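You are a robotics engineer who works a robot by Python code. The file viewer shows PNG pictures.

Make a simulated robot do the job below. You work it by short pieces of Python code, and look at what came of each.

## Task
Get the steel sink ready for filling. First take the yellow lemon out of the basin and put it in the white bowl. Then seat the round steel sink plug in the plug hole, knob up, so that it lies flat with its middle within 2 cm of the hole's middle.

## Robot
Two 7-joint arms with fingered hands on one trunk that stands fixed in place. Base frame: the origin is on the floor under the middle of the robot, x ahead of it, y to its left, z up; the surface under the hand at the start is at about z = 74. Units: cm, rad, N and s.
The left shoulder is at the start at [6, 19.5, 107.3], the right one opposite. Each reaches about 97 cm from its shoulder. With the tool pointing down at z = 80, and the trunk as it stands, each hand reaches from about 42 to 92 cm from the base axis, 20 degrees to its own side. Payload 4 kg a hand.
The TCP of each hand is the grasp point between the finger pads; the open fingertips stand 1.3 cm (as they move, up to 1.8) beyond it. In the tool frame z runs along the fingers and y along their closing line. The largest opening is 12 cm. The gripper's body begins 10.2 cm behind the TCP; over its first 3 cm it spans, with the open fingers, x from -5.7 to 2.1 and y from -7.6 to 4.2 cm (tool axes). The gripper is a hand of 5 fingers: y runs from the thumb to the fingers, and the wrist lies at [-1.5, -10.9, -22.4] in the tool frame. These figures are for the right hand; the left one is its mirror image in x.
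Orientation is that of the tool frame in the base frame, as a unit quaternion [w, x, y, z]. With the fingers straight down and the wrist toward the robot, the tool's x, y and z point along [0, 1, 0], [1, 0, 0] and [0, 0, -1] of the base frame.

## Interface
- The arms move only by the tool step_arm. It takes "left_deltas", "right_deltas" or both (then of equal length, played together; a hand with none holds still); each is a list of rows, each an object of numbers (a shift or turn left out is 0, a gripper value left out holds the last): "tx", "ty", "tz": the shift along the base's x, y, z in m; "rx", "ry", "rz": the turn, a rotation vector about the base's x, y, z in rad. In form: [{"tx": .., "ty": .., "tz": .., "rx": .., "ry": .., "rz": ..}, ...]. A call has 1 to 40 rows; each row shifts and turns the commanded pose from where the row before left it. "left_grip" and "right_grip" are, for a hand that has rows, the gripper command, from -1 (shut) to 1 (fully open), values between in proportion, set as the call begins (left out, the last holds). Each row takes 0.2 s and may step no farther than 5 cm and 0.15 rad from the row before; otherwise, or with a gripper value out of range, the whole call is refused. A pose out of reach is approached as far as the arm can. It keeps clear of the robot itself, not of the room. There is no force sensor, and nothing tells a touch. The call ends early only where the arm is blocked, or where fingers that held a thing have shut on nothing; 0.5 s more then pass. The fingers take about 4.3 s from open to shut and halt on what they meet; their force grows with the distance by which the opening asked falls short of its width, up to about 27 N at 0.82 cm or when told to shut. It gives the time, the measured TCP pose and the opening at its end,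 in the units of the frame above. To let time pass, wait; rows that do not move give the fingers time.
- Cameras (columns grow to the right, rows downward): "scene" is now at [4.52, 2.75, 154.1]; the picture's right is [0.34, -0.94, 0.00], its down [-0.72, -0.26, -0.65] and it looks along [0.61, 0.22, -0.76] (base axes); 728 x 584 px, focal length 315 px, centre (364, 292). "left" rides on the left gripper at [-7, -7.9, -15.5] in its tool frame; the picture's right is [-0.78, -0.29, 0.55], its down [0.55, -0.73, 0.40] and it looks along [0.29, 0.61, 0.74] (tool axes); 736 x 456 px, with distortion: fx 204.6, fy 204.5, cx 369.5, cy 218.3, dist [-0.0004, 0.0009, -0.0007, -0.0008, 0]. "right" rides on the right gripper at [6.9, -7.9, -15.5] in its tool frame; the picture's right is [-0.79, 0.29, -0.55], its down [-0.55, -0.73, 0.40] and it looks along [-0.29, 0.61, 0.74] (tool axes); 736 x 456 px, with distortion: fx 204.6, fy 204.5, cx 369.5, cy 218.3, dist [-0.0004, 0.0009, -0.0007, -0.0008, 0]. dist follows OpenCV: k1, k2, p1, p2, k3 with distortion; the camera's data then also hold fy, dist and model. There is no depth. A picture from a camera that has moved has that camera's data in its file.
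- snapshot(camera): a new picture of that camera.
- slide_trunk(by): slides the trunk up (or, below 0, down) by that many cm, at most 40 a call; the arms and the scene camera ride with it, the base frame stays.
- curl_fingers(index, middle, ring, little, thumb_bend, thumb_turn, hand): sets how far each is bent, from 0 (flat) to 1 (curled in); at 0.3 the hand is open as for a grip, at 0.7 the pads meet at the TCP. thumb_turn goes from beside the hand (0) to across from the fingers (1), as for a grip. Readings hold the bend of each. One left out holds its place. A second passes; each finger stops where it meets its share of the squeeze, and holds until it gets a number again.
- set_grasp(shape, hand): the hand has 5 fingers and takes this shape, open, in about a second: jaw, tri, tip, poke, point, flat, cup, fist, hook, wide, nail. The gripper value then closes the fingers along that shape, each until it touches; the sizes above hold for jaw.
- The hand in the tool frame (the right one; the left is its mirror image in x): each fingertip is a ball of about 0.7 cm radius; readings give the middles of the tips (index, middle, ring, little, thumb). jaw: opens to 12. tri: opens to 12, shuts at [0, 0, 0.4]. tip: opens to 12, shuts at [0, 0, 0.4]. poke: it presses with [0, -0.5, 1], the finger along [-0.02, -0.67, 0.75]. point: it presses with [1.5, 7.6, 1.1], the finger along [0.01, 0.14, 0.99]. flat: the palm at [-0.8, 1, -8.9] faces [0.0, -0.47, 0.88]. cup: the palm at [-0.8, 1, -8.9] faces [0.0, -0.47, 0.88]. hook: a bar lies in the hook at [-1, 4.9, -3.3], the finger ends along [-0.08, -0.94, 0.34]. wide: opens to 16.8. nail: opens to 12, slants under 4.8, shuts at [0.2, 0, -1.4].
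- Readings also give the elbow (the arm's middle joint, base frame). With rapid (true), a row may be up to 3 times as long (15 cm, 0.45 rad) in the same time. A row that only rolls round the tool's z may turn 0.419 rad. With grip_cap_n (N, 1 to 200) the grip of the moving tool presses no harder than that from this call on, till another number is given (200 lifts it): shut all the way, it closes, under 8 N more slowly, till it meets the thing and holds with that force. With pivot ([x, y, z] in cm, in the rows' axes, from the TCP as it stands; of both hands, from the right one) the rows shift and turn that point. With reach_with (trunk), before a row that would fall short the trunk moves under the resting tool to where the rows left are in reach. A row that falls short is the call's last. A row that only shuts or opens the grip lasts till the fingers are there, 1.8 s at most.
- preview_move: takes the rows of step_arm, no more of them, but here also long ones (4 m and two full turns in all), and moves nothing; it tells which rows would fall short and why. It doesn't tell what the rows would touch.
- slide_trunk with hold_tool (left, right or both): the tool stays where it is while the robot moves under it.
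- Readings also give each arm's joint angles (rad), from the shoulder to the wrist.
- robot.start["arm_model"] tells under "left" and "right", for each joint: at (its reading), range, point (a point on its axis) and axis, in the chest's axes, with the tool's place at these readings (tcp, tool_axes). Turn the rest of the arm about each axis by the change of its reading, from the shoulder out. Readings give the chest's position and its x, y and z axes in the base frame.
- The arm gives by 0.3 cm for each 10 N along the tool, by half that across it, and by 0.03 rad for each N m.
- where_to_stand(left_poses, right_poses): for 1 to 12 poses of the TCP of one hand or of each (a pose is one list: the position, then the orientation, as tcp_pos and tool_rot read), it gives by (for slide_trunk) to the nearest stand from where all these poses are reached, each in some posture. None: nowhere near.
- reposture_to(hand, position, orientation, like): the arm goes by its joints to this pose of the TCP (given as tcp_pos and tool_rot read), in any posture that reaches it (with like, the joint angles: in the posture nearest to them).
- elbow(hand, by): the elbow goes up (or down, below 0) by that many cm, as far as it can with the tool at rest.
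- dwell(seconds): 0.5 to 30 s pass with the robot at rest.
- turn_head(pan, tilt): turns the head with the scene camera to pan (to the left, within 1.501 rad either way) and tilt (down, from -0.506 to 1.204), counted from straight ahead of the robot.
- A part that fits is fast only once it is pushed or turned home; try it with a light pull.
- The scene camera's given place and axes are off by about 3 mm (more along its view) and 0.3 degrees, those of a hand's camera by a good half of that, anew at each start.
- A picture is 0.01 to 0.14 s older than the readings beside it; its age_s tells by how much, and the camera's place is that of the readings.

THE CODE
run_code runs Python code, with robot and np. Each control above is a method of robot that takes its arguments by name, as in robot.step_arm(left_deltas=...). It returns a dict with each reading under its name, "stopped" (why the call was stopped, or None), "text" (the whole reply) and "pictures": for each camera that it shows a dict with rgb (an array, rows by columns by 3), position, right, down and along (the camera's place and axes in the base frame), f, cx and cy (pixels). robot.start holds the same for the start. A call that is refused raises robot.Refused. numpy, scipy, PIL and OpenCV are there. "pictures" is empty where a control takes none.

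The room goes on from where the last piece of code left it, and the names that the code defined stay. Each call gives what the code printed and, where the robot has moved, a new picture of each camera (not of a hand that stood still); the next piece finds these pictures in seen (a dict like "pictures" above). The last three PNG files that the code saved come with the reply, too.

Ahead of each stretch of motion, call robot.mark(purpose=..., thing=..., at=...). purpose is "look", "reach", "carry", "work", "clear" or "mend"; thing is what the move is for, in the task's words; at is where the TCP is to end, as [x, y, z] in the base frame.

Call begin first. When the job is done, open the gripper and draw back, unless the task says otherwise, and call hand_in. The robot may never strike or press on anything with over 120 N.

Request:
begin()

```text
The code runs in /workdir/runs/start0.
time_s: 0.0
left_tcp_pos: [48.24, 47.54, 118.65]
left_tool_rot: [0.0, 0.707, 0.707, -0.001]
left_finger_gap: 11.98
left_shape: jaw
left_bend: [0.3, 0.3, 0.3, 0.3, 0.3, 0.97]
left_fingertips: [[-0.61, 6.7, 0.45], [1.14, 6.71, 0.51], [2.79, 6.86, 0.01], [4.29, 6.88, -1.73], [-0.12, -6.69, 0.15]]
left_joint angles: [0.314, -0.122, 0.019, 1.634, -0.108, 0.915, -0.379]
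left_elbow: [5.29, 31.41, 140.92]
right_tcp_pos: [65.54, -3.9, 122.6]
right_tool_rot: [0.0, 0.707, 0.707, -0.002]
right_finger_gap: 11.98
right_shape: jaw
right_bend: [0.3, 0.3, 0.3, 0.3, 0.3, 0.97]
right_fingertips: [[0.6, 6.69, 0.52], [-1.13, 6.69, 0.52], [-2.81, 6.79, 0.02], [-4.28, 6.94, -1.76], [-0.01, -6.77, 0.22]]
right_joint angles: [-0.452, 0.442, 0.185, 1.346, -0.794, 1.082, 0.775]
right_elbow: [21.98, -21.58, 138.87]
trunk travel left (down, up): [-49.5, 9.5]
chest position: [0.12, 0.14, 107.3]
chest axes: [[1.0, 0.0, -0.0015], [0.0, 1.0, -0.0009], [0.0015, 0.0009, 1.0]]
head pan, tilt: [0.344, 0.864]
at 0 s; pictures: scene, right, left
```

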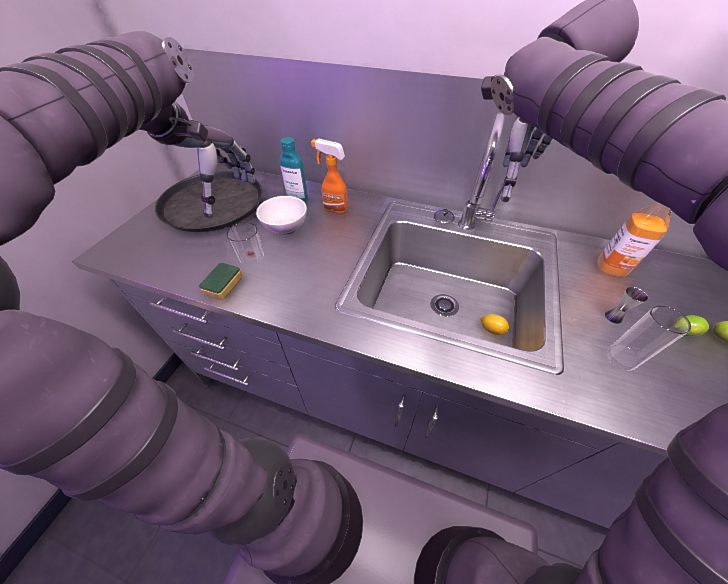

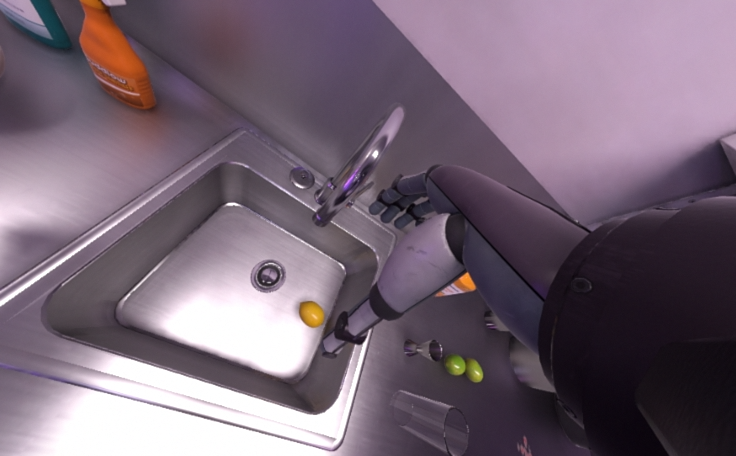

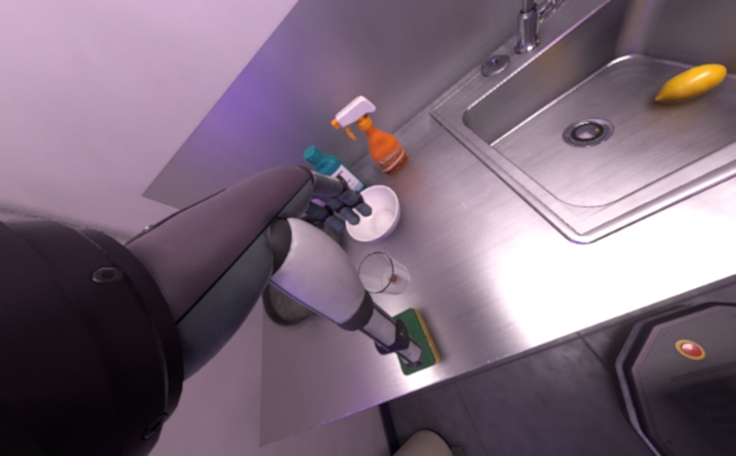

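```python
from PIL import Image
import cv2, os, json
S=robot.start
print(S.keys())
P=S['pictures']
for k,v in P.items():
    print(k,{a:(b if a!='rgb' else b.shape) for a,b in v.items()})
print(S['arm_model'])
def crop(p,x0,y0,x1,y1,s,name):
    im=Image.fromarray(p['rgb'][y0:y1,x0:x1]).resize(((x1-x0)*s,(y1-y0)*s),Image.BICUBIC); im.save(name)
crop(P['scene'],330,90,590,380,4,'a.png')
crop(P['right'],200,100,420,350,4,'b.png')
crop(P['left'],440,0,736,200,4,'c.png')
print(os.getcwd())
```

```text
dict_keys(['stopped', 'text', 'time_s', 'left_tcp_pos', 'left_tool_rot', 'left_finger_gap', 'left_shape', 'left_bend', 'left_fingertips', 'left_joint angles', 'left_elbow', 'right_tcp_pos', 'right_tool_rot', 'right_finger_gap', 'right_shape', 'right_bend', 'right_fingertips', 'right_joint angles', 'right_elbow', 'trunk travel left (down, up)', 'chest position', 'chest axes', 'head pan, tilt', 'pictures', 'arm_model'])
scene {'position': array([  4.52,   2.75, 154.1 ]), 'right': array([ 3.374e-01, -9.414e-01,  3.000e-04]), 'down': array([-0.7169, -0.2571, -0.6481]), 'along': array([ 0.6102,  0.2184, -0.7616]), 'f': 315.1, 'cx': 364.0, 'cy': 292.0, 'age_s': 0.019, 'rgb': (584, 728, 3)}
right {'position': array([ 57.54,   3.04, 138.16]), 'right': array([ 0.2934, -0.7833,  0.5479]), 'down': array([-0.7351, -0.5513, -0.3946]), 'along': array([ 0.6112, -0.287 , -0.7376]), 'f': 204.6, 'cx': 369.5, 'cy': 218.3, 'fy': 204.5, 'dist': array([-0.0004,  0.0009, -0.0007, -0.0008,  0.    ]), 'model': 'radial', 'age_s': 0.027, 'rgb': (456, 736, 3)}
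left {'position': array([ 40.29,  40.48, 134.22]), 'right': array([-0.2899, -0.786 , -0.546 ]), 'down': array([-0.7362,  0.5477, -0.3975]), 'along': array([ 0.6114,  0.2868, -0.7375]), 'f': 204.6, 'cx': 369.5, 'cy': 218.3, 'fy': 204.5, 'dist': array([-0.0004,  0.0009, -0.0007, -0.0008,  0.    ]), 'model': 'radial', 'age_s': 0.027, 'rgb': (456, 736, 3)}
{'left': {'at': [0.31381, -0.12147, 0.01868, 1.63345, -0.10751, 0.91403, -0.37891], 'range': [[-2.25147, 2.25147], [-1.46608, 2.05949], [-2.56563, 2.56563], [0.03491, 2.56563], [-2.86234, 2.86234], [-2.00713, 2.00713], [-3.00197, 3.00197]], 'point': [[5.86, 13.68, -15.56], [5.84, 19.37, 0.06], [4.6, 22.58, 10.05], [5.3, 31.27, 33.42], [15.9, 35.8, 36.5], [36.96, 48.88, 34.03], [41.19, 48.88, 28.45]], 'axis': [[-0.0014, 0.3421, 0.9397], [-0.3082, 0.8938, -0.3258], [0.1166, -0.3044, -0.9454], [-0.2905, 0.8998, -0.3256], [-0.9552, -0.2929, 0.0427], [-0.2949, 0.9293, -0.2224], [-0.6034, -0.0007, 0.7974]], 'slides': [False, False, False, False, False, False, False], 'tcp': [47.87, 47.4, 11.68], 'tool_axes': [[0.0, 1.0, 0.0008], [1.0, 0.0, 0.002], [0.002, 0.0008, -1.0]]}, 'right': {'at': [-0.45291, 0.44139, 0.18553, 1.34582, -0.795, 1.0821, 0.77562], 'range': [[-2.25147, 2.25147], [-1.46608, 2.05949], [-2.56563, 2.56563], [0.03491, 2.56563], [-2.86234, 2.86234], [-2.00713, 2.00713], [-3.00197, 3.00197]], 'point': [[5.86, -13.85, -15.59], [5.84, -19.56, 0.02], [9.88, -20.99, 9.68], [22.03, -21.82, 31.45], [31.72, -15.88, 35.06], [54.25, -5.64, 37.95], [58.47, -5.64, 32.37]], 'axis': [[0.0014, 0.3437, -0.9391], [-0.438, 0.8444, 0.3084], [0.3827, -0.1353, 0.9139], [-0.5805, 0.7343, 0.3518], [0.786, 0.6182, 0.0065], [-0.5584, 0.7143, -0.4218], [0.6034, 0.0008, -0.7975]], 'slides': [False, False, False, False, False, False, False], 'tcp':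 [65.16, -4.12, 15.6], 'tool_axes': [[-0.0001, 1.0, 0.0009], [1.0, 0.0001, 0.002], [0.002, 0.0009, -1.0]]}}
/workdir/runs/start0
at 0 s; pictures: a.png, b.png, c.png
```

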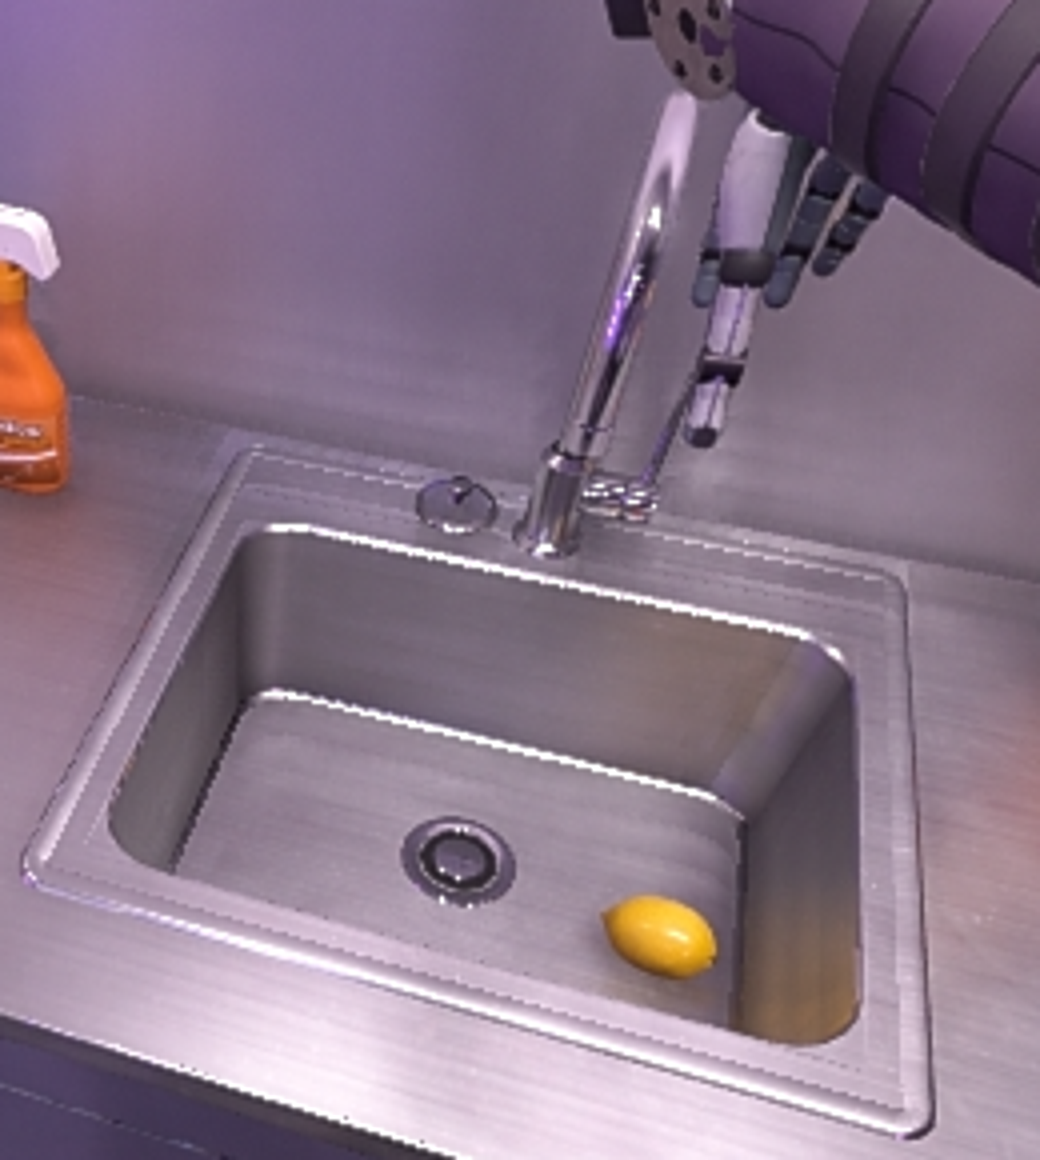

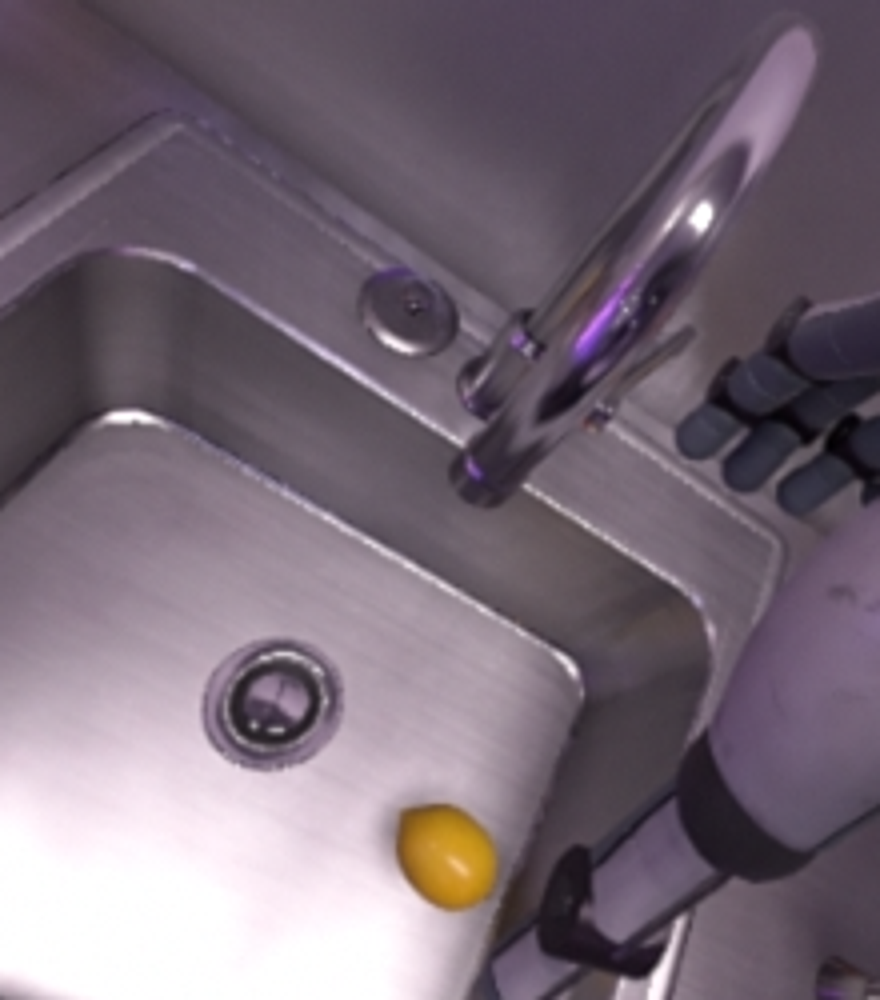

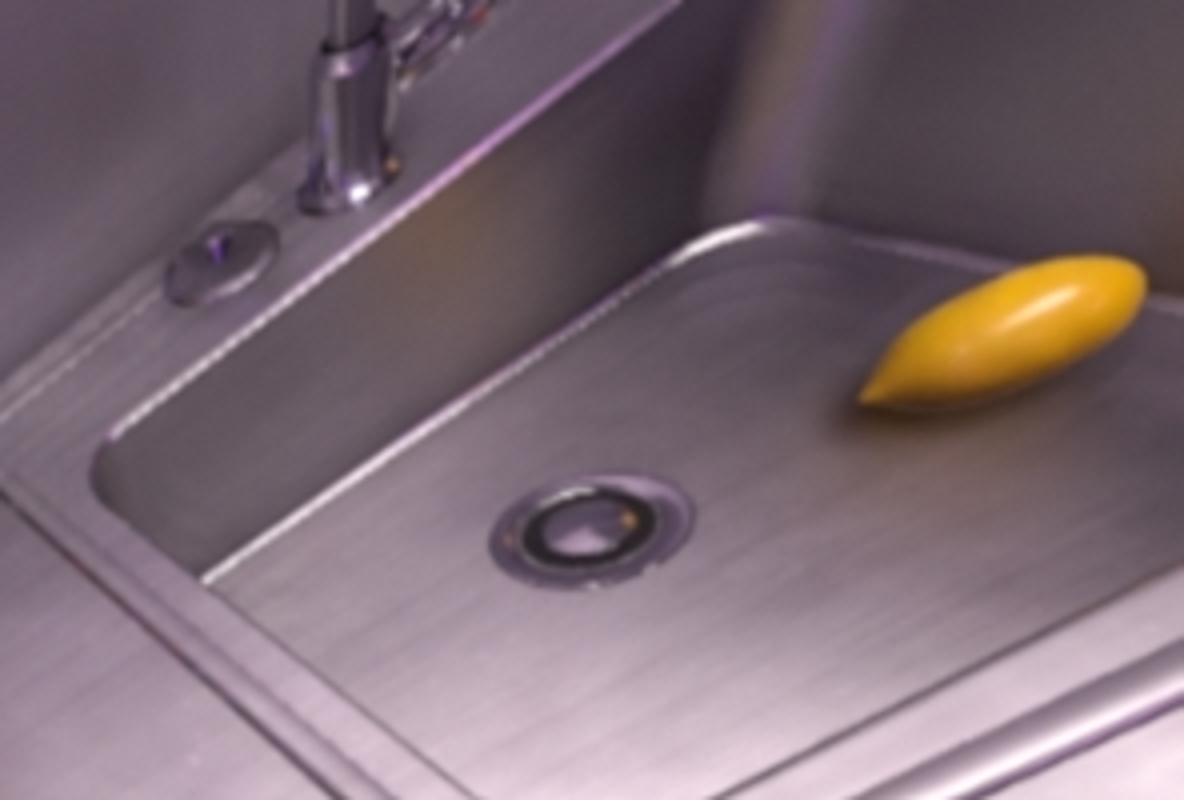

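```python
def ray(p,u,v):
    f=p['f']; fy=p.get('fy',f)
    if 'dist' in p:
        K=np.array([[f,0,p['cx']],[0,fy,p['cy']],[0,0,1]])
        x,y=cv2.undistortPoints(np.array([[[u,v]]],float),K,np.array(p['dist']))[0,0]
    else:
        x=(u-p['cx'])/f; y=(v-p['cy'])/fy
    d=np.array(p['along'])+x*np.array(p['right'])+y*np.array(p['down'])
    return np.array(p['position']),d/np.linalg.norm(d)
def proj(p,X):
    X=np.atleast_2d(np.array(X,float))-p['position']
    c=np.stack([X@p['right'],X@p['down'],X@p['along']],1)
    f=p['f']; fy=p.get('fy',f)
    K=np.array([[f,0,p['cx']],[0,fy,p['cy']],[0,0,1]])
    return cv2.projectPoints(c,np.zeros(3),np.zeros(3),K,np.array(p.get('dist',np.zeros(5))))[0][:,0]
def tri(obs):
    A=np.zeros((3,3));b=np.zeros(3);R=[]
    for p,u,v in obs:
        o,d=ray(p,u,v);M=np.eye(3)-np.outer(d,d);A+=M;b+=M@o;R.append((o,M))
    X=np.linalg.solve(A,b)
    return X.round(2),[round(float(np.linalg.norm(M@(X-o))),2) for o,M in R]
def onz(p,u,v,z):
    o,d=ray(p,u,v); return (o+d*(z-o[2])/d[2]).round(2)
sc,rc,lc=P['scene'],P['right'],P['left']
A=lambda x,y:(sc,330+x/4-.5,90+y/4-.5)
B=lambda x,y:(rc,200+x/4-.5,100+y/4-.5)
C=lambda x,y:(lc,440+x/4-.5,y/4-.5)
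print('hole',tri([A(458,861),B(273,704),C(592,531)]))
print('plug',tri([A(456,506),B(408,313),C(221,264)]))
print('knob',tri([A(461,484),B(416,301),C(219,238)]))
print('lemon',tri([A(661,936),B(447,856),C(1010,330)]))
print('lemon tip',tri([A(601,915),B(401,811),C(860,402)]))
print('tap base',tri([A(546,537),B(490,385),C(348,185)]))
print('rim BL',tri([A(243,448),B(168,112),(lc,429,110)]))
print('rim FL',tri([A(24,880),(lc,582,243)]))
print('rim FR',tri([A(925,1135),(rc,338,449)]))
print('rim BR',tri([A(903,568),B(785,535)]))
print('floor BL',tri([A(262,695),B(125,415)]))
print('floor BR',tri([A(735,808),B(578,675),C(750,225)]))
for n,q in dict(a=(270,527),b=(830,645),c=(857,800),d=(830,1040),e=(130,850),f=(170,680),g=(500,567),h=(450,955)).items():
    print(n,onz(*A(*q),74.5))
crop(sc,140,120,370,310,5,'a.png')
crop(lc,290,80,460,390,4,'b.png')
crop(sc,560,180,728,390,5,'c.png')
```

```text
hole (array([72.27, -0.2 , 74.11]), [0.2, 0.29, 0.12])
plug (array([94.04,  7.4 , 91.72]), [0.23, 0.2, 0.1])
knob (array([93.88,  7.39, 93.69]), [0.3, 0.24, 0.14])
lemon (array([ 67.9 , -15.52,  77.05]), [0.22, 0.37, 0.18])
lemon tip (array([ 69.57, -11.43,  75.46]), [0.18, 0.24, 0.07])
tap base (array([9.289e+01, 5.000e-02, 9.143e+01]), [0.4, 0.48, 0.1])
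rim BL (array([96.6 , 26.1 , 91.58]), [0.21, 0.2, 0.41])
rim FL (array([47.3 , 25.65, 90.93]), [0.03, 0.03])
rim FR (array([ 47.71, -26.67,  90.9 ]), [0.22, 0.22])
rim BR (array([ 98.37, -26.72,  90.9 ]), [0.62, 0.62])
floor BL (array([85.15, 19.78, 74.21]), [0.06, 0.06])
floor BR (array([ 85.26, -20.55,  74.38]), [0.49, 0.7, 0.29])
a [108.73  25.69  74.5 ]
b [109.14 -28.4   74.5 ]
c [ 89.6  -30.57  74.5 ]
d [ 64.66 -28.5   74.5 ]
e [64.09 24.75 74.5 ]
f [83.89 28.07 74.5 ]
g [110.22   2.45  74.5 ]
h [62.71 -1.46 74.5 ]
at 0 s; pictures: a.png, b.png, c.png
```

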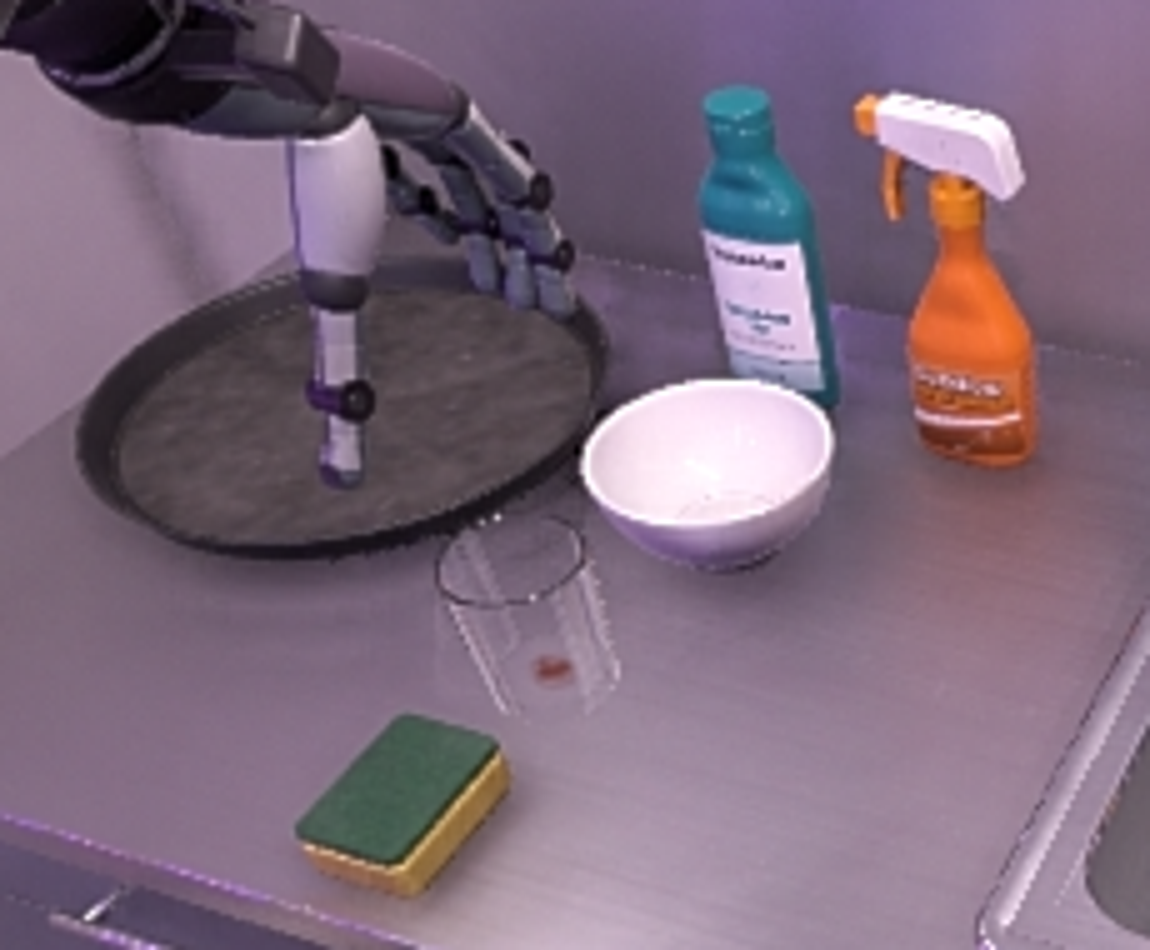

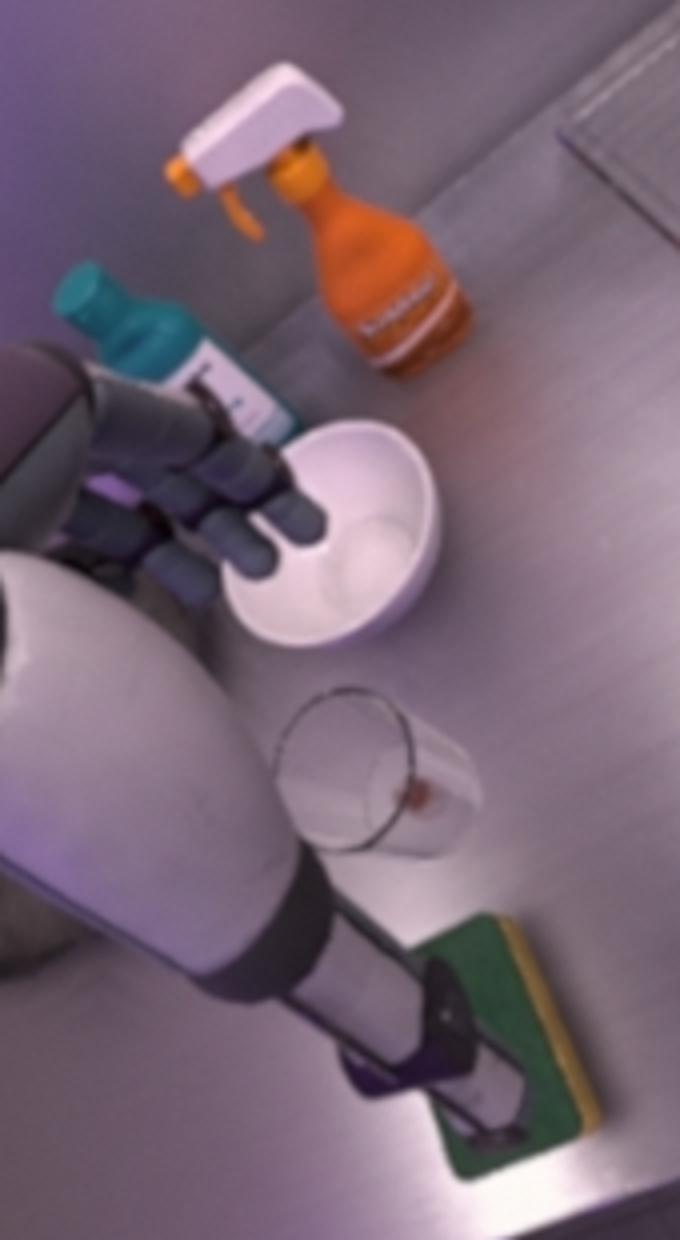

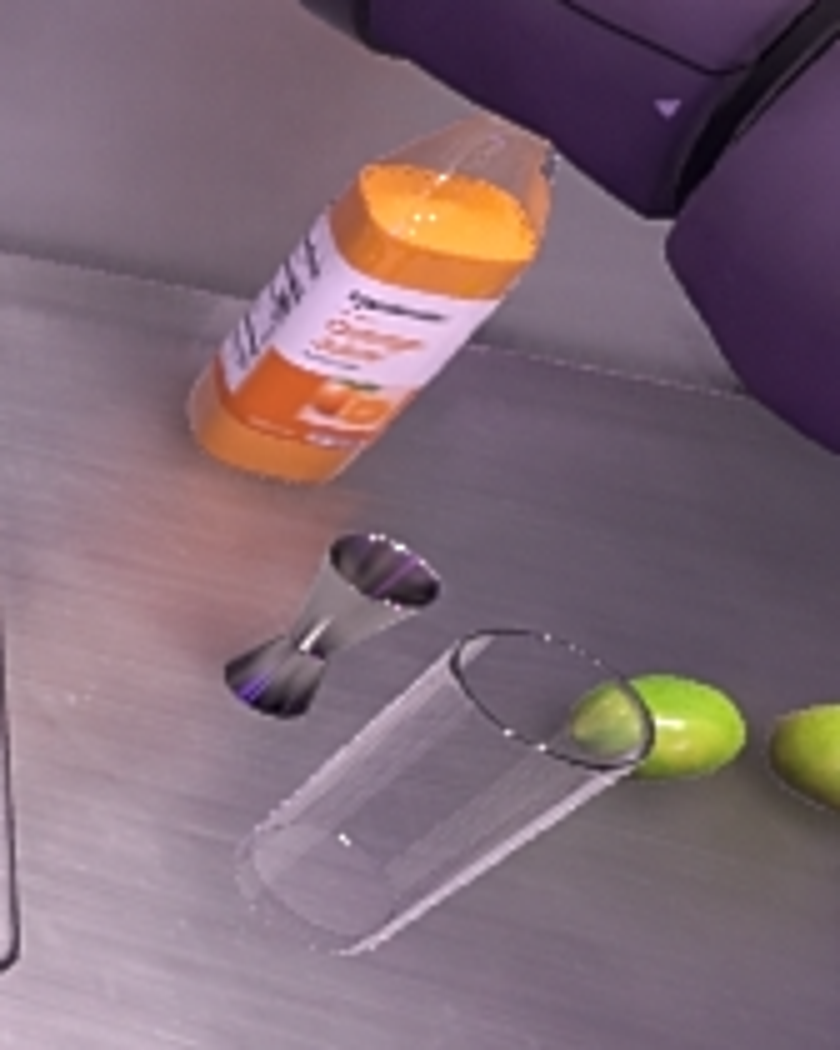

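```python
from scipy.optimize import least_squares
for n,q in dict(a=(270,527),b=(830,645),c=(857,800),d=(830,1040),e=(130,850),f=(170,680),g=(500,567),h=(450,955)).items():
    print(n,onz(*A(*q),91))
for q in [(300,340),(600,540),(50,275),(700,720)]: print('r',onz(*B(*q),91))
print(onz(rc,180,374,91),onz(rc,340,385,91))
D=lambda x,y:(sc,140+x/5-.5,120+y/5-.5)
E=lambda x,y:(lc,290+x/4-.5,80+y/4-.5)
F=lambda x,y:(sc,560+x/5-.5,180+y/5-.5)
def circ(obs,x0):
    def res(x):
        out=[]
        for p,u,v in obs:
            o,d=ray(p,u,v); q=o+d*(x[2]-o[2])/d[2]
            out.append(np.hypot(q[0]-x[0],q[1]-x[1])-x[3])
        return out
    r=least_squares(res,x0); return r.x.round(2),np.round(r.fun,2)
print('bowl',circ([D(582,465),D(620,408),D(720,379),D(800,394),D(834,440),D(790,500),D(690,529),D(620,514),E(360,421),E(415,450),E(436,510),E(405,590),E(340,638),E(290,645),E(240,620),E(222,580),E(300,440)],[75,55,97,8]))
print('glass',circ([D(436,570),D(500,604),D(585,550),D(530,513),D(560,587),D(460,535),E(350,688),E(412,760),E(350,850),E(277,770),E(395,715)],[60,55,100,4]))
print('glass bottom',tri([D(552,668),E(415,795)]))
print('spray nozzle',tri([D(865,113),E(180,175)]), 'collar',tri([D(957,200),E(298,170)]))
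print('teal cap',tri([D(736,100),E(78,288)]))
print('sponge',tri([D(403,713),E(410,945)]),tri([D(497,742),E(495,912)]),tri([D(400,865),E(583,1135)]))
print('tall glass',circ([F(453,660),F(500,630),F(600,665),F(653,735),F(610,768),F(500,728),(rc,445,415),(rc,457,407),(rc,468,430),(rc,446,440)],[55,-40,105,3.5]))
print('counter front',onz(sc,300,334,90.5),onz(sc,600,426,90.5),onz(lc,600,326,90.5))
print('wall',onz(*A(100,400),90.5),onz(*A(1000,575),90.5),onz(*B(130,40),90.5),onz(*E(480,165),90.5))
# tap in the plane y=0
def ony(p,u,v,y):
    o,d=ray(p,u,v); return (o+d*(y-o[1])/d[1]).round(2)
for q in [(478,487),(600,330),(700,215),(790,50),(640,205),(530,335)]: print('tap r',ony(*B(*q),-0.2))
for q in [(583,450),(625,300),(683,100),(565,455)]: print('tap s',ony(*A(*q),-0.2))
print('spout end',tri([A(585,445),B(478,487)]))
print('lever tip',tri([A(697,375),B(690,332)]))
print('hole',circ([A(402,858),A(458,817),A(515,865),A(460,906),B(202,710),B(275,638),B(344,700),B(268,771),C(490,545),C(695,515),C(600,473),C(580,589)],[72,0,74,4]))
print('plug',circ([A(416,505),A(496,510),A(457,533),B(360,305),B(458,320),B(412,356),B(395,268),C(165,285),C(278,238),C(200,307),C(240,220)],[94,7,92,2.5]))
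crop(sc,425,195,485,240,16,'a.png')
crop(rc,280,155,345,235,12,'b.png')
crop(lc,470,0,570,90,10,'c.png')
```

```text
a [87.13 20.93 91.  ]
b [ 87.46 -21.95  91.  ]
c [ 71.96 -23.66  91.  ]
d [ 52.19 -22.02  91.  ]
e [51.74 20.19 91.  ]
f [67.43 22.82 91.  ]
g [88.31  2.51 91.  ]
h [50.65 -0.59 91.  ]
r [87.9  11.55 91.  ]
r [ 87.6  -11.53  91.  ]
r [82.63 22.98 91.  ]
r [ 79.84 -23.35  91.  ]
[50.84  3.55 91.  ] [ 56.26 -22.83  91.  ]
bowl (array([72.7 , 54.12, 97.17,  7.71]), array([-0.27, -0.07, -0.01,  0.03,  0.01, -0.08,  0.04, -0.22, -0.01,
       -0.2 ,  0.17,  0.26,  0.04, -0.06,  0.08,  0.3 , -0.02]))
glass (array([57.1 , 56.86, 99.81,  3.9 ]), array([-0.12, -0.16,  0.14,  0.14,  0.15, -0.09, -0.08,  0.02,  0.23,
        0.01, -0.25]))
glass bottom (array([57.11, 56.85, 91.8 ]), [0.13, 0.13])
spray nozzle (array([ 86.97,  48.23, 112.6 ]), [0.19, 0.19]) collar (array([ 87.31,  42.92, 108.  ]), [0.1, 0.1])
teal cap (array([ 88.98,  58.16, 110.92]), [0.09, 0.09])
sponge (array([49.09, 59.22, 94.9 ]), [0.46, 0.46]) (array([49.24, 54.39, 94.07]), [0.08, 0.08]) (array([40.33, 54.51, 93.72]), [0.34, 0.34])
tall glass (array([ 56.73, -39.86, 105.42,   3.19]), array([-0.1 ,  0.01,  0.13,  0.13,  0.01, -0.17,  0.27, -0.21, -0.14,
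        0.05]))
counter front [37.98 30.9  90.5 ] [ 38.74 -33.8   90.5 ] [37.36 31.78 90.5 ]
wall [100.73  40.9   90.5 ] [101.29 -34.73  90.5 ] [100.36  31.27  90.5 ] [100.75  31.93  90.5 ]
tap r [ 74.36  -0.2  110.19]
tap r [ 78.04  -0.2  117.43]
tap r [ 78.62  -0.2  123.34]
tap r [ 89.07  -0.2  124.14]
tap r [ 98.24  -0.2  107.42]
tap r [102.61  -0.2   87.36]
tap s [ 72.49  -0.2  112.16]
tap s [ 78.12  -0.2  118.45]
tap s [ 82.58  -0.2  127.42]
tap s [101.73  -0.2   93.35]
spout end (array([ 73.3 ,  -0.13, 111.98]), [0.13, 0.13])
lever tip (array([ 92.95,  -6.71, 106.77]), [0.25, 0.25])
hole (array([72.55, -0.26, 73.9 ,  4.56]), array([-0.16, -0.01,  0.09,  0.13,  0.08,  0.2 , -0.17, -0.14, -0.08,
        0.06,  0.  , -0.01]))
plug (array([94.2 ,  7.36, 91.67,  3.44]), array([-0.32, -0.06,  0.32, -0.02, -0.28, -0.02,  0.12, -0.08, -0.29,
        0.19,  0.43]))
at 0 s; pictures: a.png, b.png, c.png
```

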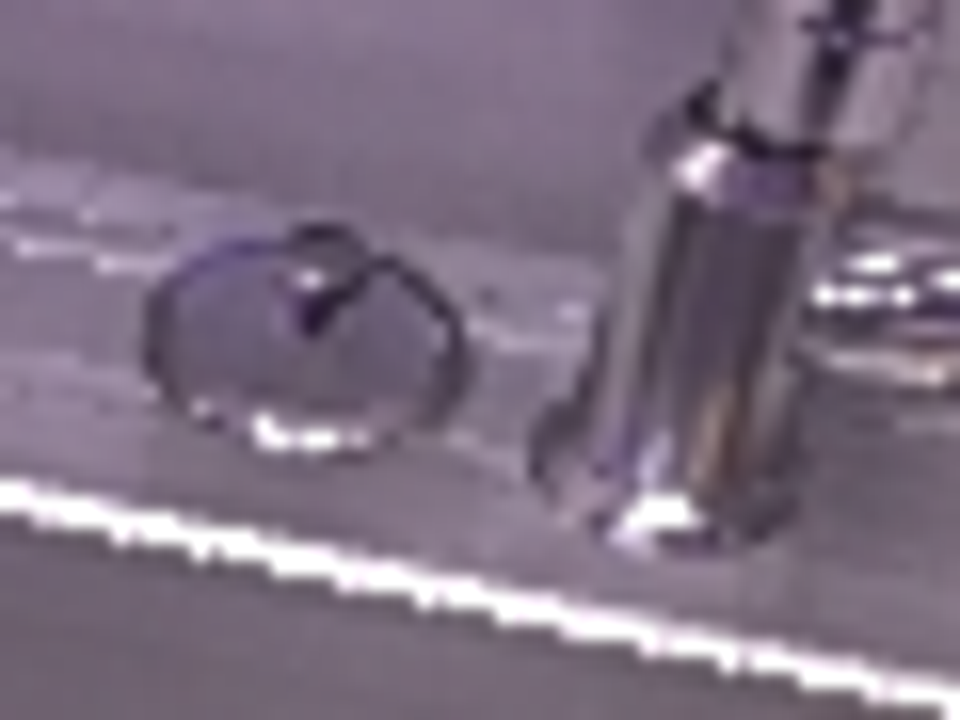

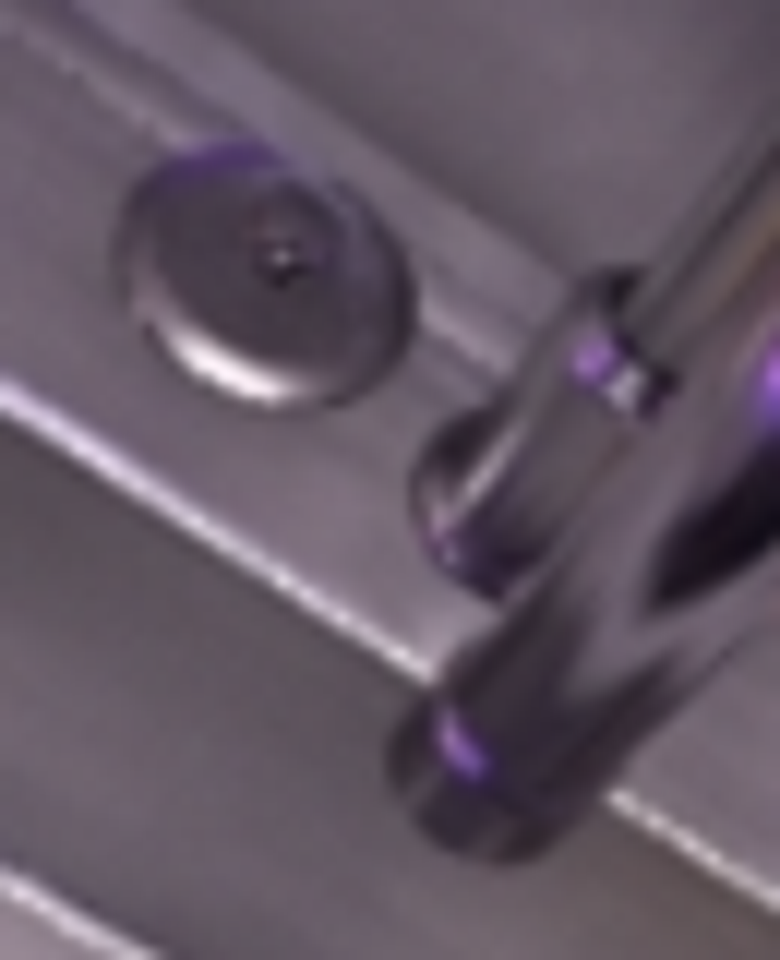

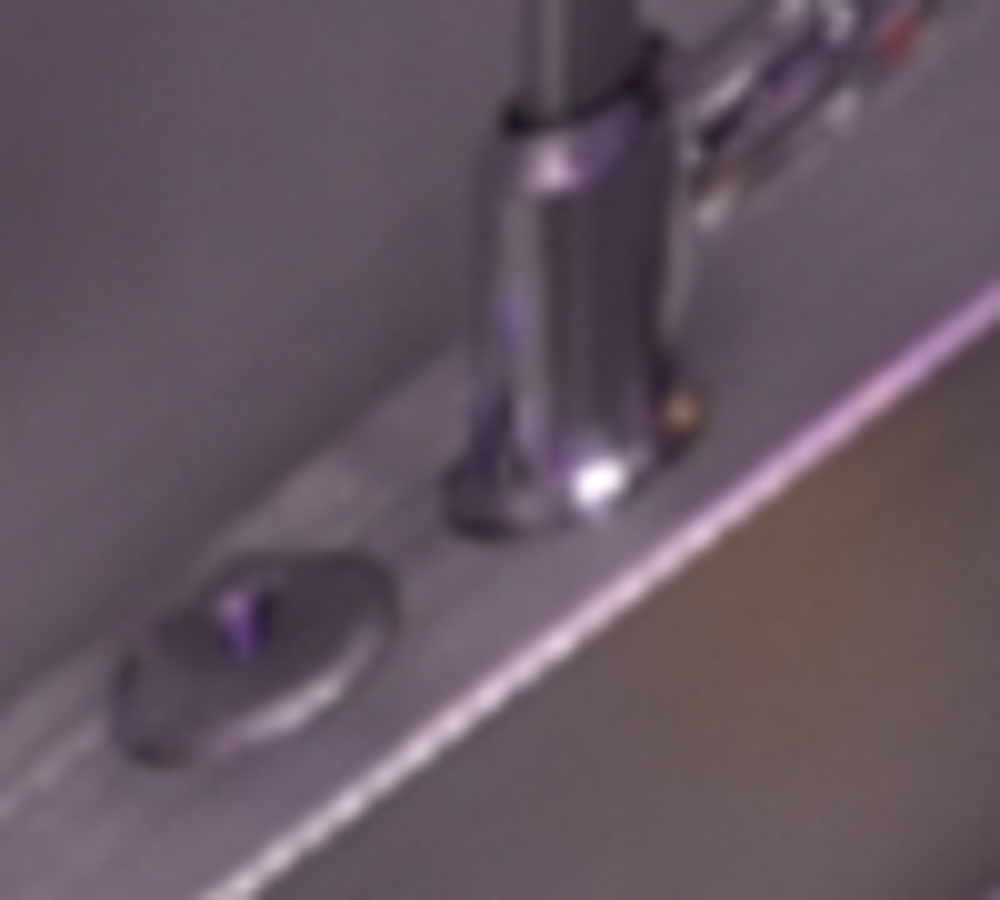

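```python
from scipy.spatial.transform import Rotation as Rot
from PIL import ImageDraw
def q2R(q): return Rot.from_quat([q[1],q[2],q[3],q[0]]).as_matrix()
def R2q(R):
    q=Rot.from_matrix(R).as_quat(); return [float(q[3]),float(q[0]),float(q[1]),float(q[2])]
def lemon_contour(p,near,s=4):
    u,v=proj(p,near)[0]
    im=cv2.resize(p['rgb'],None,fx=s,fy=s,interpolation=cv2.INTER_CUBIC).astype(float)
    m=((im[...,0]-im[...,2])/(im[...,0]+10)>0.38)&(im[...,1]>im[...,2])
    n,lab,st,cen=cv2.connectedComponentsWithStats(m.astype(np.uint8))
    k=min([i for i in range(1,n) if st[i,4]>400],key=lambda i:np.hypot(cen[i,0]/s-u,cen[i,1]/s-v))
    c=max(cv2.findContours((lab==k).astype(np.uint8),cv2.RETR_EXTERNAL,cv2.CHAIN_APPROX_NONE)[0],key=len)[:,0]
    c=(c+.5)/s-.5
    return c[np.linspace(0,len(c)-1,50).astype(int)]
def fit_lemon(ps,c0):
    rays=[[ray(p,u,v) for u,v in lemon_contour(p,c0)] for p in ps]
    def res(x):
        R=Rot.from_euler('ZY',x[5:7]).as_matrix(); W=np.diag([1/x[3],1/x[4],1/x[4]])@R.T
        out=[]
        for i,rs in enumerate(rays):
            off=x[7+3*i:10+3*i]
            for o,d in rs:
                o2=W@(o+off-x[:3]); d2=W@d; d2/=np.linalg.norm(d2)
                out.append((np.linalg.norm(o2-(o2@d2)*d2)-1)*3)
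            out+=list(off*.7)
        return out
    r=least_squares(res,list(c0)+[4,2.9,1.2,0]+[0]*3*len(ps),loss='soft_l1',f_scale=.15)
    return r.x.round(2),np.std(r.fun)
print(fit_lemon([sc,rc,lc],[67.9,-15.5,77]))
AM=S['arm_model']
def fk(hand,q,chest=None):
    m=AM[hand]; T=np.eye(4); pts=[];axs=[]
    for i in range(7):
        a=np.array(m['axis'][i]);a/=np.linalg.norm(a); p=np.array(m['point'][i])
        pts.append(T[:3,:3]@p+T[:3,3]); axs.append(T[:3,:3]@a)
        R=Rot.from_rotvec(a*(q[i]-m['at'][i])).as_matrix(); Ti=np.eye(4);Ti[:3,:3]=R;Ti[:3,3]=p-R@p; T=T@Ti
    tcp=T[:3,:3]@np.array(m['tcp'])+T[:3,3]; Rt=T[:3,:3]@np.array(m['tool_axes']).T
    cp=np.array(S['chest position']) if chest is None else np.array(chest); cR=np.array(S['chest axes']).T
    return cR@tcp+cp,cR@Rt,np.array(pts)@cR.T+cp
for e in [0.035,0.1,0.2,0.3,0.4,0.5,0.6,0.8]:
    q=list(AM['left']['at']);q[3]=e
    t,R,pts=fk('left',q); print(e,np.linalg.norm(pts[5]-pts[1]).round(2))
print(fk('left',S['left_joint angles']))
def overlay(p,pts,box,s,name,col='red',r=3):
    x0,y0,x1,y1=box
    im=Image.fromarray(p['rgb'][y0:y1,x0:x1]).resize(((x1-x0)*s,(y1-y0)*s),Image.BICUBIC); d=ImageDraw.Draw(im)
    if len(pts):
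      for u,v in proj(p,pts):
        x=(u+.5-x0)*s;y=(v+.5-y0)*s; d.ellipse([x-r,y-r,x+r,y+r],fill=col)
    im.save(name)
Rl=q2R(S['left_tool_rot']);tl=np.array(S['left_tcp_pos'])
overlay(sc,[tl+Rl@np.array(x) for x in S['left_fingertips']+[[0,0,0],[1.5,-10.9,-22.4],[-7,-7.9,-15.5],[.8,1,-8.9]]],(90,20,280,230),5,'a.png')
Rr=q2R(S['right_tool_rot']);tr=np.array(S['right_tcp_pos'])
overlay(sc,[tr+Rr@np.array(x) for x in S['right_fingertips']+[[0,0,0],[-1.5,-10.9,-22.4],[7,-7.9,-15.5]]],(450,0,728,230),4,'b.png')
```

```text
(array([ 6.856e+01, -1.597e+01,  7.572e+01,  4.250e+00,  2.980e+00,
        1.120e+00,  5.200e-01, -1.800e-01,  4.000e-02, -4.000e-02,
       -5.000e-02,  9.000e-02,  1.630e+00,  3.600e-01, -1.600e-01,
       -2.800e-01]), np.float64(0.164658418846667))
0.035 71.03
0.1 71.22
0.2 71.36
0.3 71.33
0.4 71.12
0.5 70.74
0.6 70.17
0.8 68.53
(array([ 47.96849827,  47.54176657, 118.86020501]), array([[ 4.41160980e-04,  1.00000289e+00, -5.33445081e-04],
       [ 1.00000061e+00, -4.38117329e-04,  1.76455511e-04],
       [ 1.76220750e-04, -5.33522630e-04, -1.00000369e+00]]), array([[  5.95666   ,  13.805996  ,  91.718898  ],
       [  5.96008937,  19.51005458, 107.33380679],
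       [  4.72986448,  22.72697955, 117.32280308],
       [  5.45267218,  31.43336191, 140.68604782],
       [ 16.05784874,  35.96462646, 143.74637458],
       [ 37.11580189,  49.04047622, 141.23688037],
       [ 41.33165446,  49.03514379, 135.6461743 ]]))
at 0 s; pictures: a.png, b.png
```

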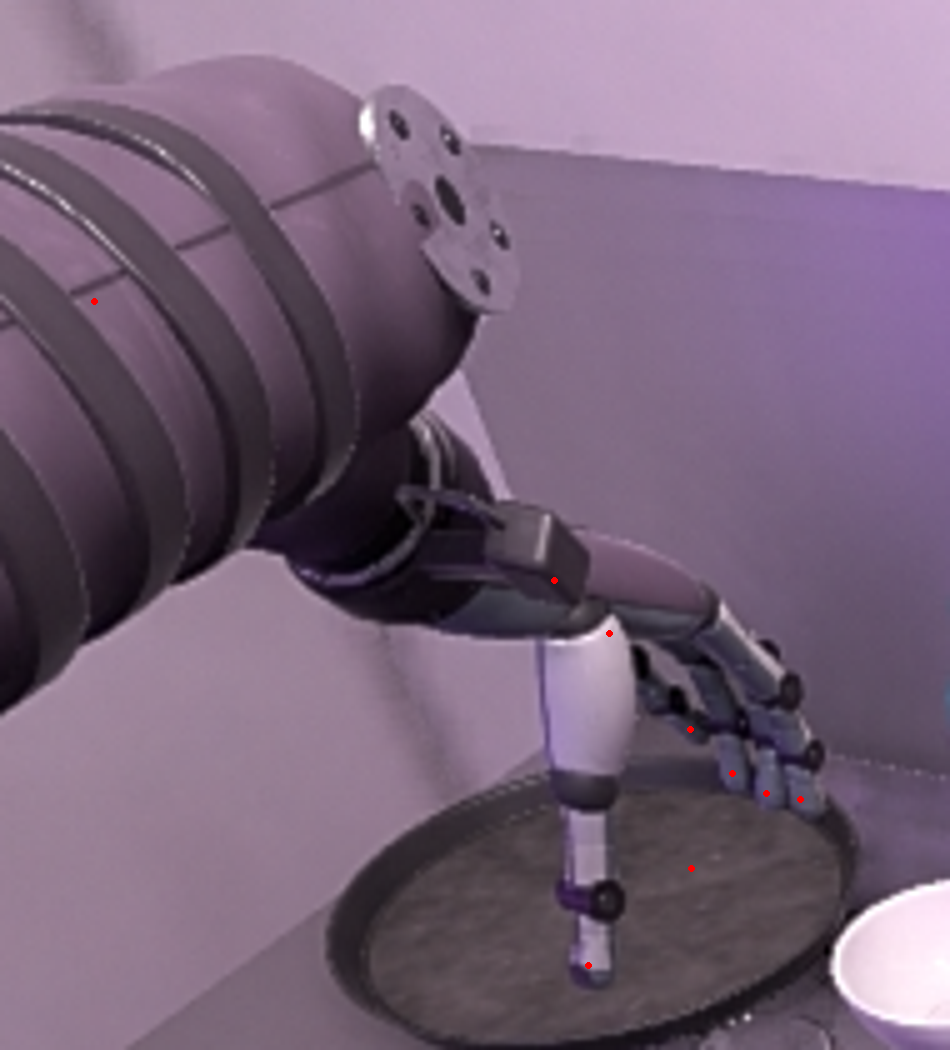

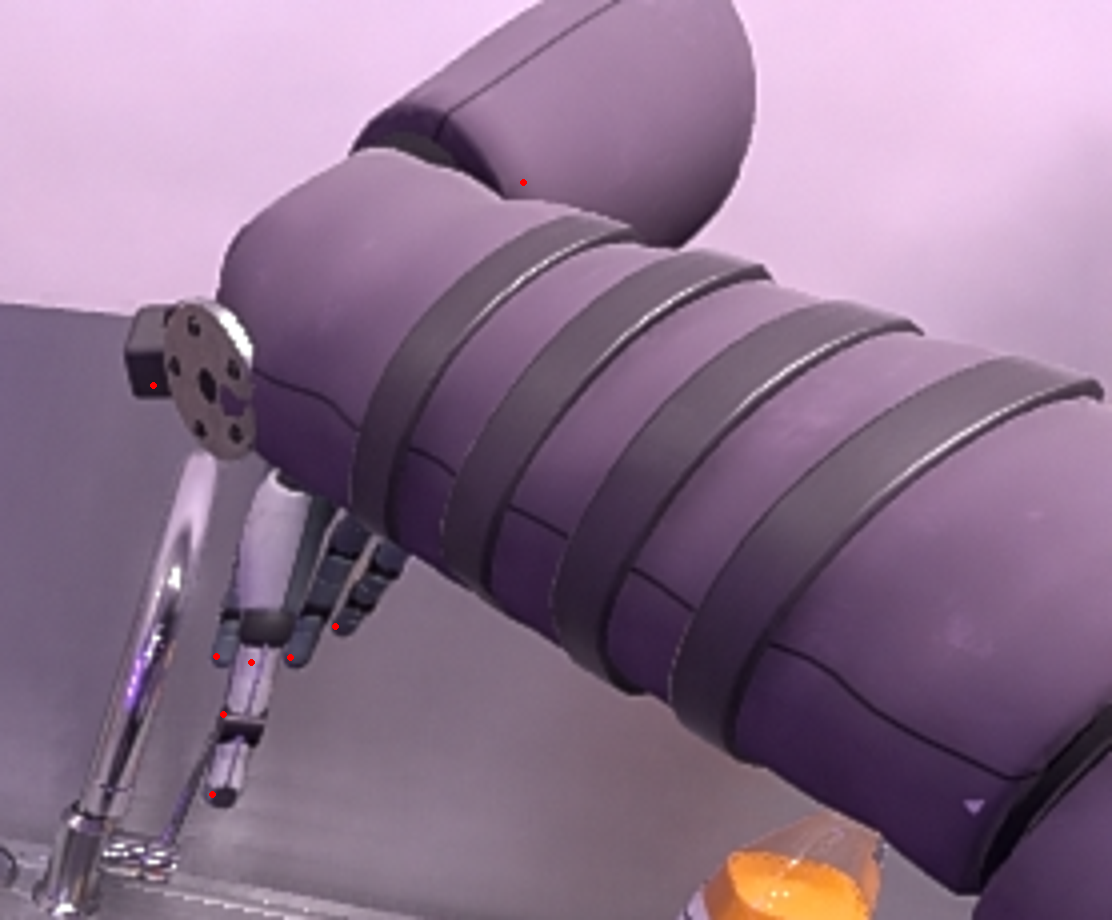

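```python
np.set_printoptions(suppress=True,precision=2,linewidth=160)
def fit_lemon(ps,c0):
    rays=[[ray(p,u,v) for u,v in lemon_contour(p,c0)] for p in ps]
    def res(x):
        R=Rot.from_euler('ZY',x[5:7]).as_matrix(); W=np.diag([1/x[3],1/x[4],1/x[4]])@R.T
        out=[]
        for i,rs in enumerate(rays):
            off=x[7+3*i:10+3*i]
            for o,d in rs:
                o2=W@(o+off-x[:3]); d2=W@d; d2/=np.linalg.norm(d2)
                out.append((np.linalg.norm(o2-(o2@d2)*d2)-1)*3)
            out+=list(off*2)
        return out
    r=least_squares(res,list(c0)+[4,2.9,1.2,0]+[0]*3*len(ps))
    return r.x.round(2),np.std(r.fun)
print(fit_lemon([sc,rc,lc],[67.9,-15.5,77]))
R0=np.array([[0,1,0],[1,0,0],[0,0,-1.]])
def ori(yaw=0,tilt=0,roll=0):
    # yaw about z; tilt>0: fingers point forward; roll>0: wrist leans to the left
    return Rot.from_euler('z',yaw,degrees=True).as_matrix()@Rot.from_euler('y',-tilt,degrees=True).as_matrix()@Rot.from_euler('x',-roll,degrees=True).as_matrix()@R0
def row(p0,R0_,p1,R1):
    d=(np.array(p1)-np.array(p0))/100; r=Rot.from_matrix(R1@R0_.T).as_rotvec()
    return dict(tx=float(d[0]),ty=float(d[1]),tz=float(d[2]),rx=float(r[0]),ry=float(r[1]),rz=float(r[2]))
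def rows_of(poses): return [row(*poses[i],*poses[i+1]) for i in range(len(poses)-1)]
way=[(tl,Rl),([63,-8,100],ori(-22,0,5)),([67.9,-15.5,88],ori(-22,0,8)),([67.9,-15.5,77],ori(-22,0,8)),([63,-8,100],ori(-22,0,5)),([58,20,105],ori(0,0,5)),([72.7,54.1,106],ori(25,0,5)),([72.7,54.1,95],ori(25,0,5))]
r=robot.preview_move(left_deltas=rows_of(way)); print(r)
for yaw in (-8,-20,-30):
  for t in (15,20,25,30,35):
    r=robot.where_to_stand(left_poses=[[94.1,7.4,93.5]+R2q(ori(yaw,t,0))]); print(yaw,t,r['text'])
```

```text
(array([ 68.25, -15.67,  76.13,   4.22,   2.97,   1.11,   0.57,  -0.09,   0.17,  -0.11,  -0.02,  -0.13,   0.11,   0.11,  -0.04,   0.  ]), np.float64(0.16026176580769388))
{'stopped': None, 'text': 'left hand would fall short: row 1, 2, 3, 4 (row 1: the arm would meet the other arm; short by 0.7 cm and 0.0 rad; another posture of the arm reaches the last pose; with reach_with the robot looks for a place from which the rows are in reach)\nleft fingertips at the last pose, as now bent (base frame): [[78.9, 56.3, 94.8], [78.2, 57.8, 94.6], [77.6, 59.5, 95.0], [76.9, 61.0, 96.6], [66.5, 51.2, 95.0]]', 'left hand would fall short': 'row 1, 2, 3, 4 (row 1: the arm would meet the other arm; short by 0.7 cm and 0.0 rad; another posture of the arm reaches the last pose; with reach_with the robot looks for a place from which the rows are in reach)', 'left fingertips at the last pose, as now bent (base frame)': [[78.9, 56.3, 94.8], [78.2, 57.8, 94.6], [77.6, 59.5, 95.0], [76.9, 61.0, 96.6], [66.5, 51.2, 95.0]], 'pictures': {}}
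-8 15 by: None
-8 20 by: None
-8 25 by: None
-8 30 by: 0.0
-8 35 by: 0.0
-20 15 by: None
-20 20 by: None
-20 25 by: None
-20 30 by: None
-20 35 by: 0.0
-30 15 by: None
-30 20 by: None
-30 25 by: None
-30 30 by: None
-30 35 by: None
at 0 s; pictures: scene
```

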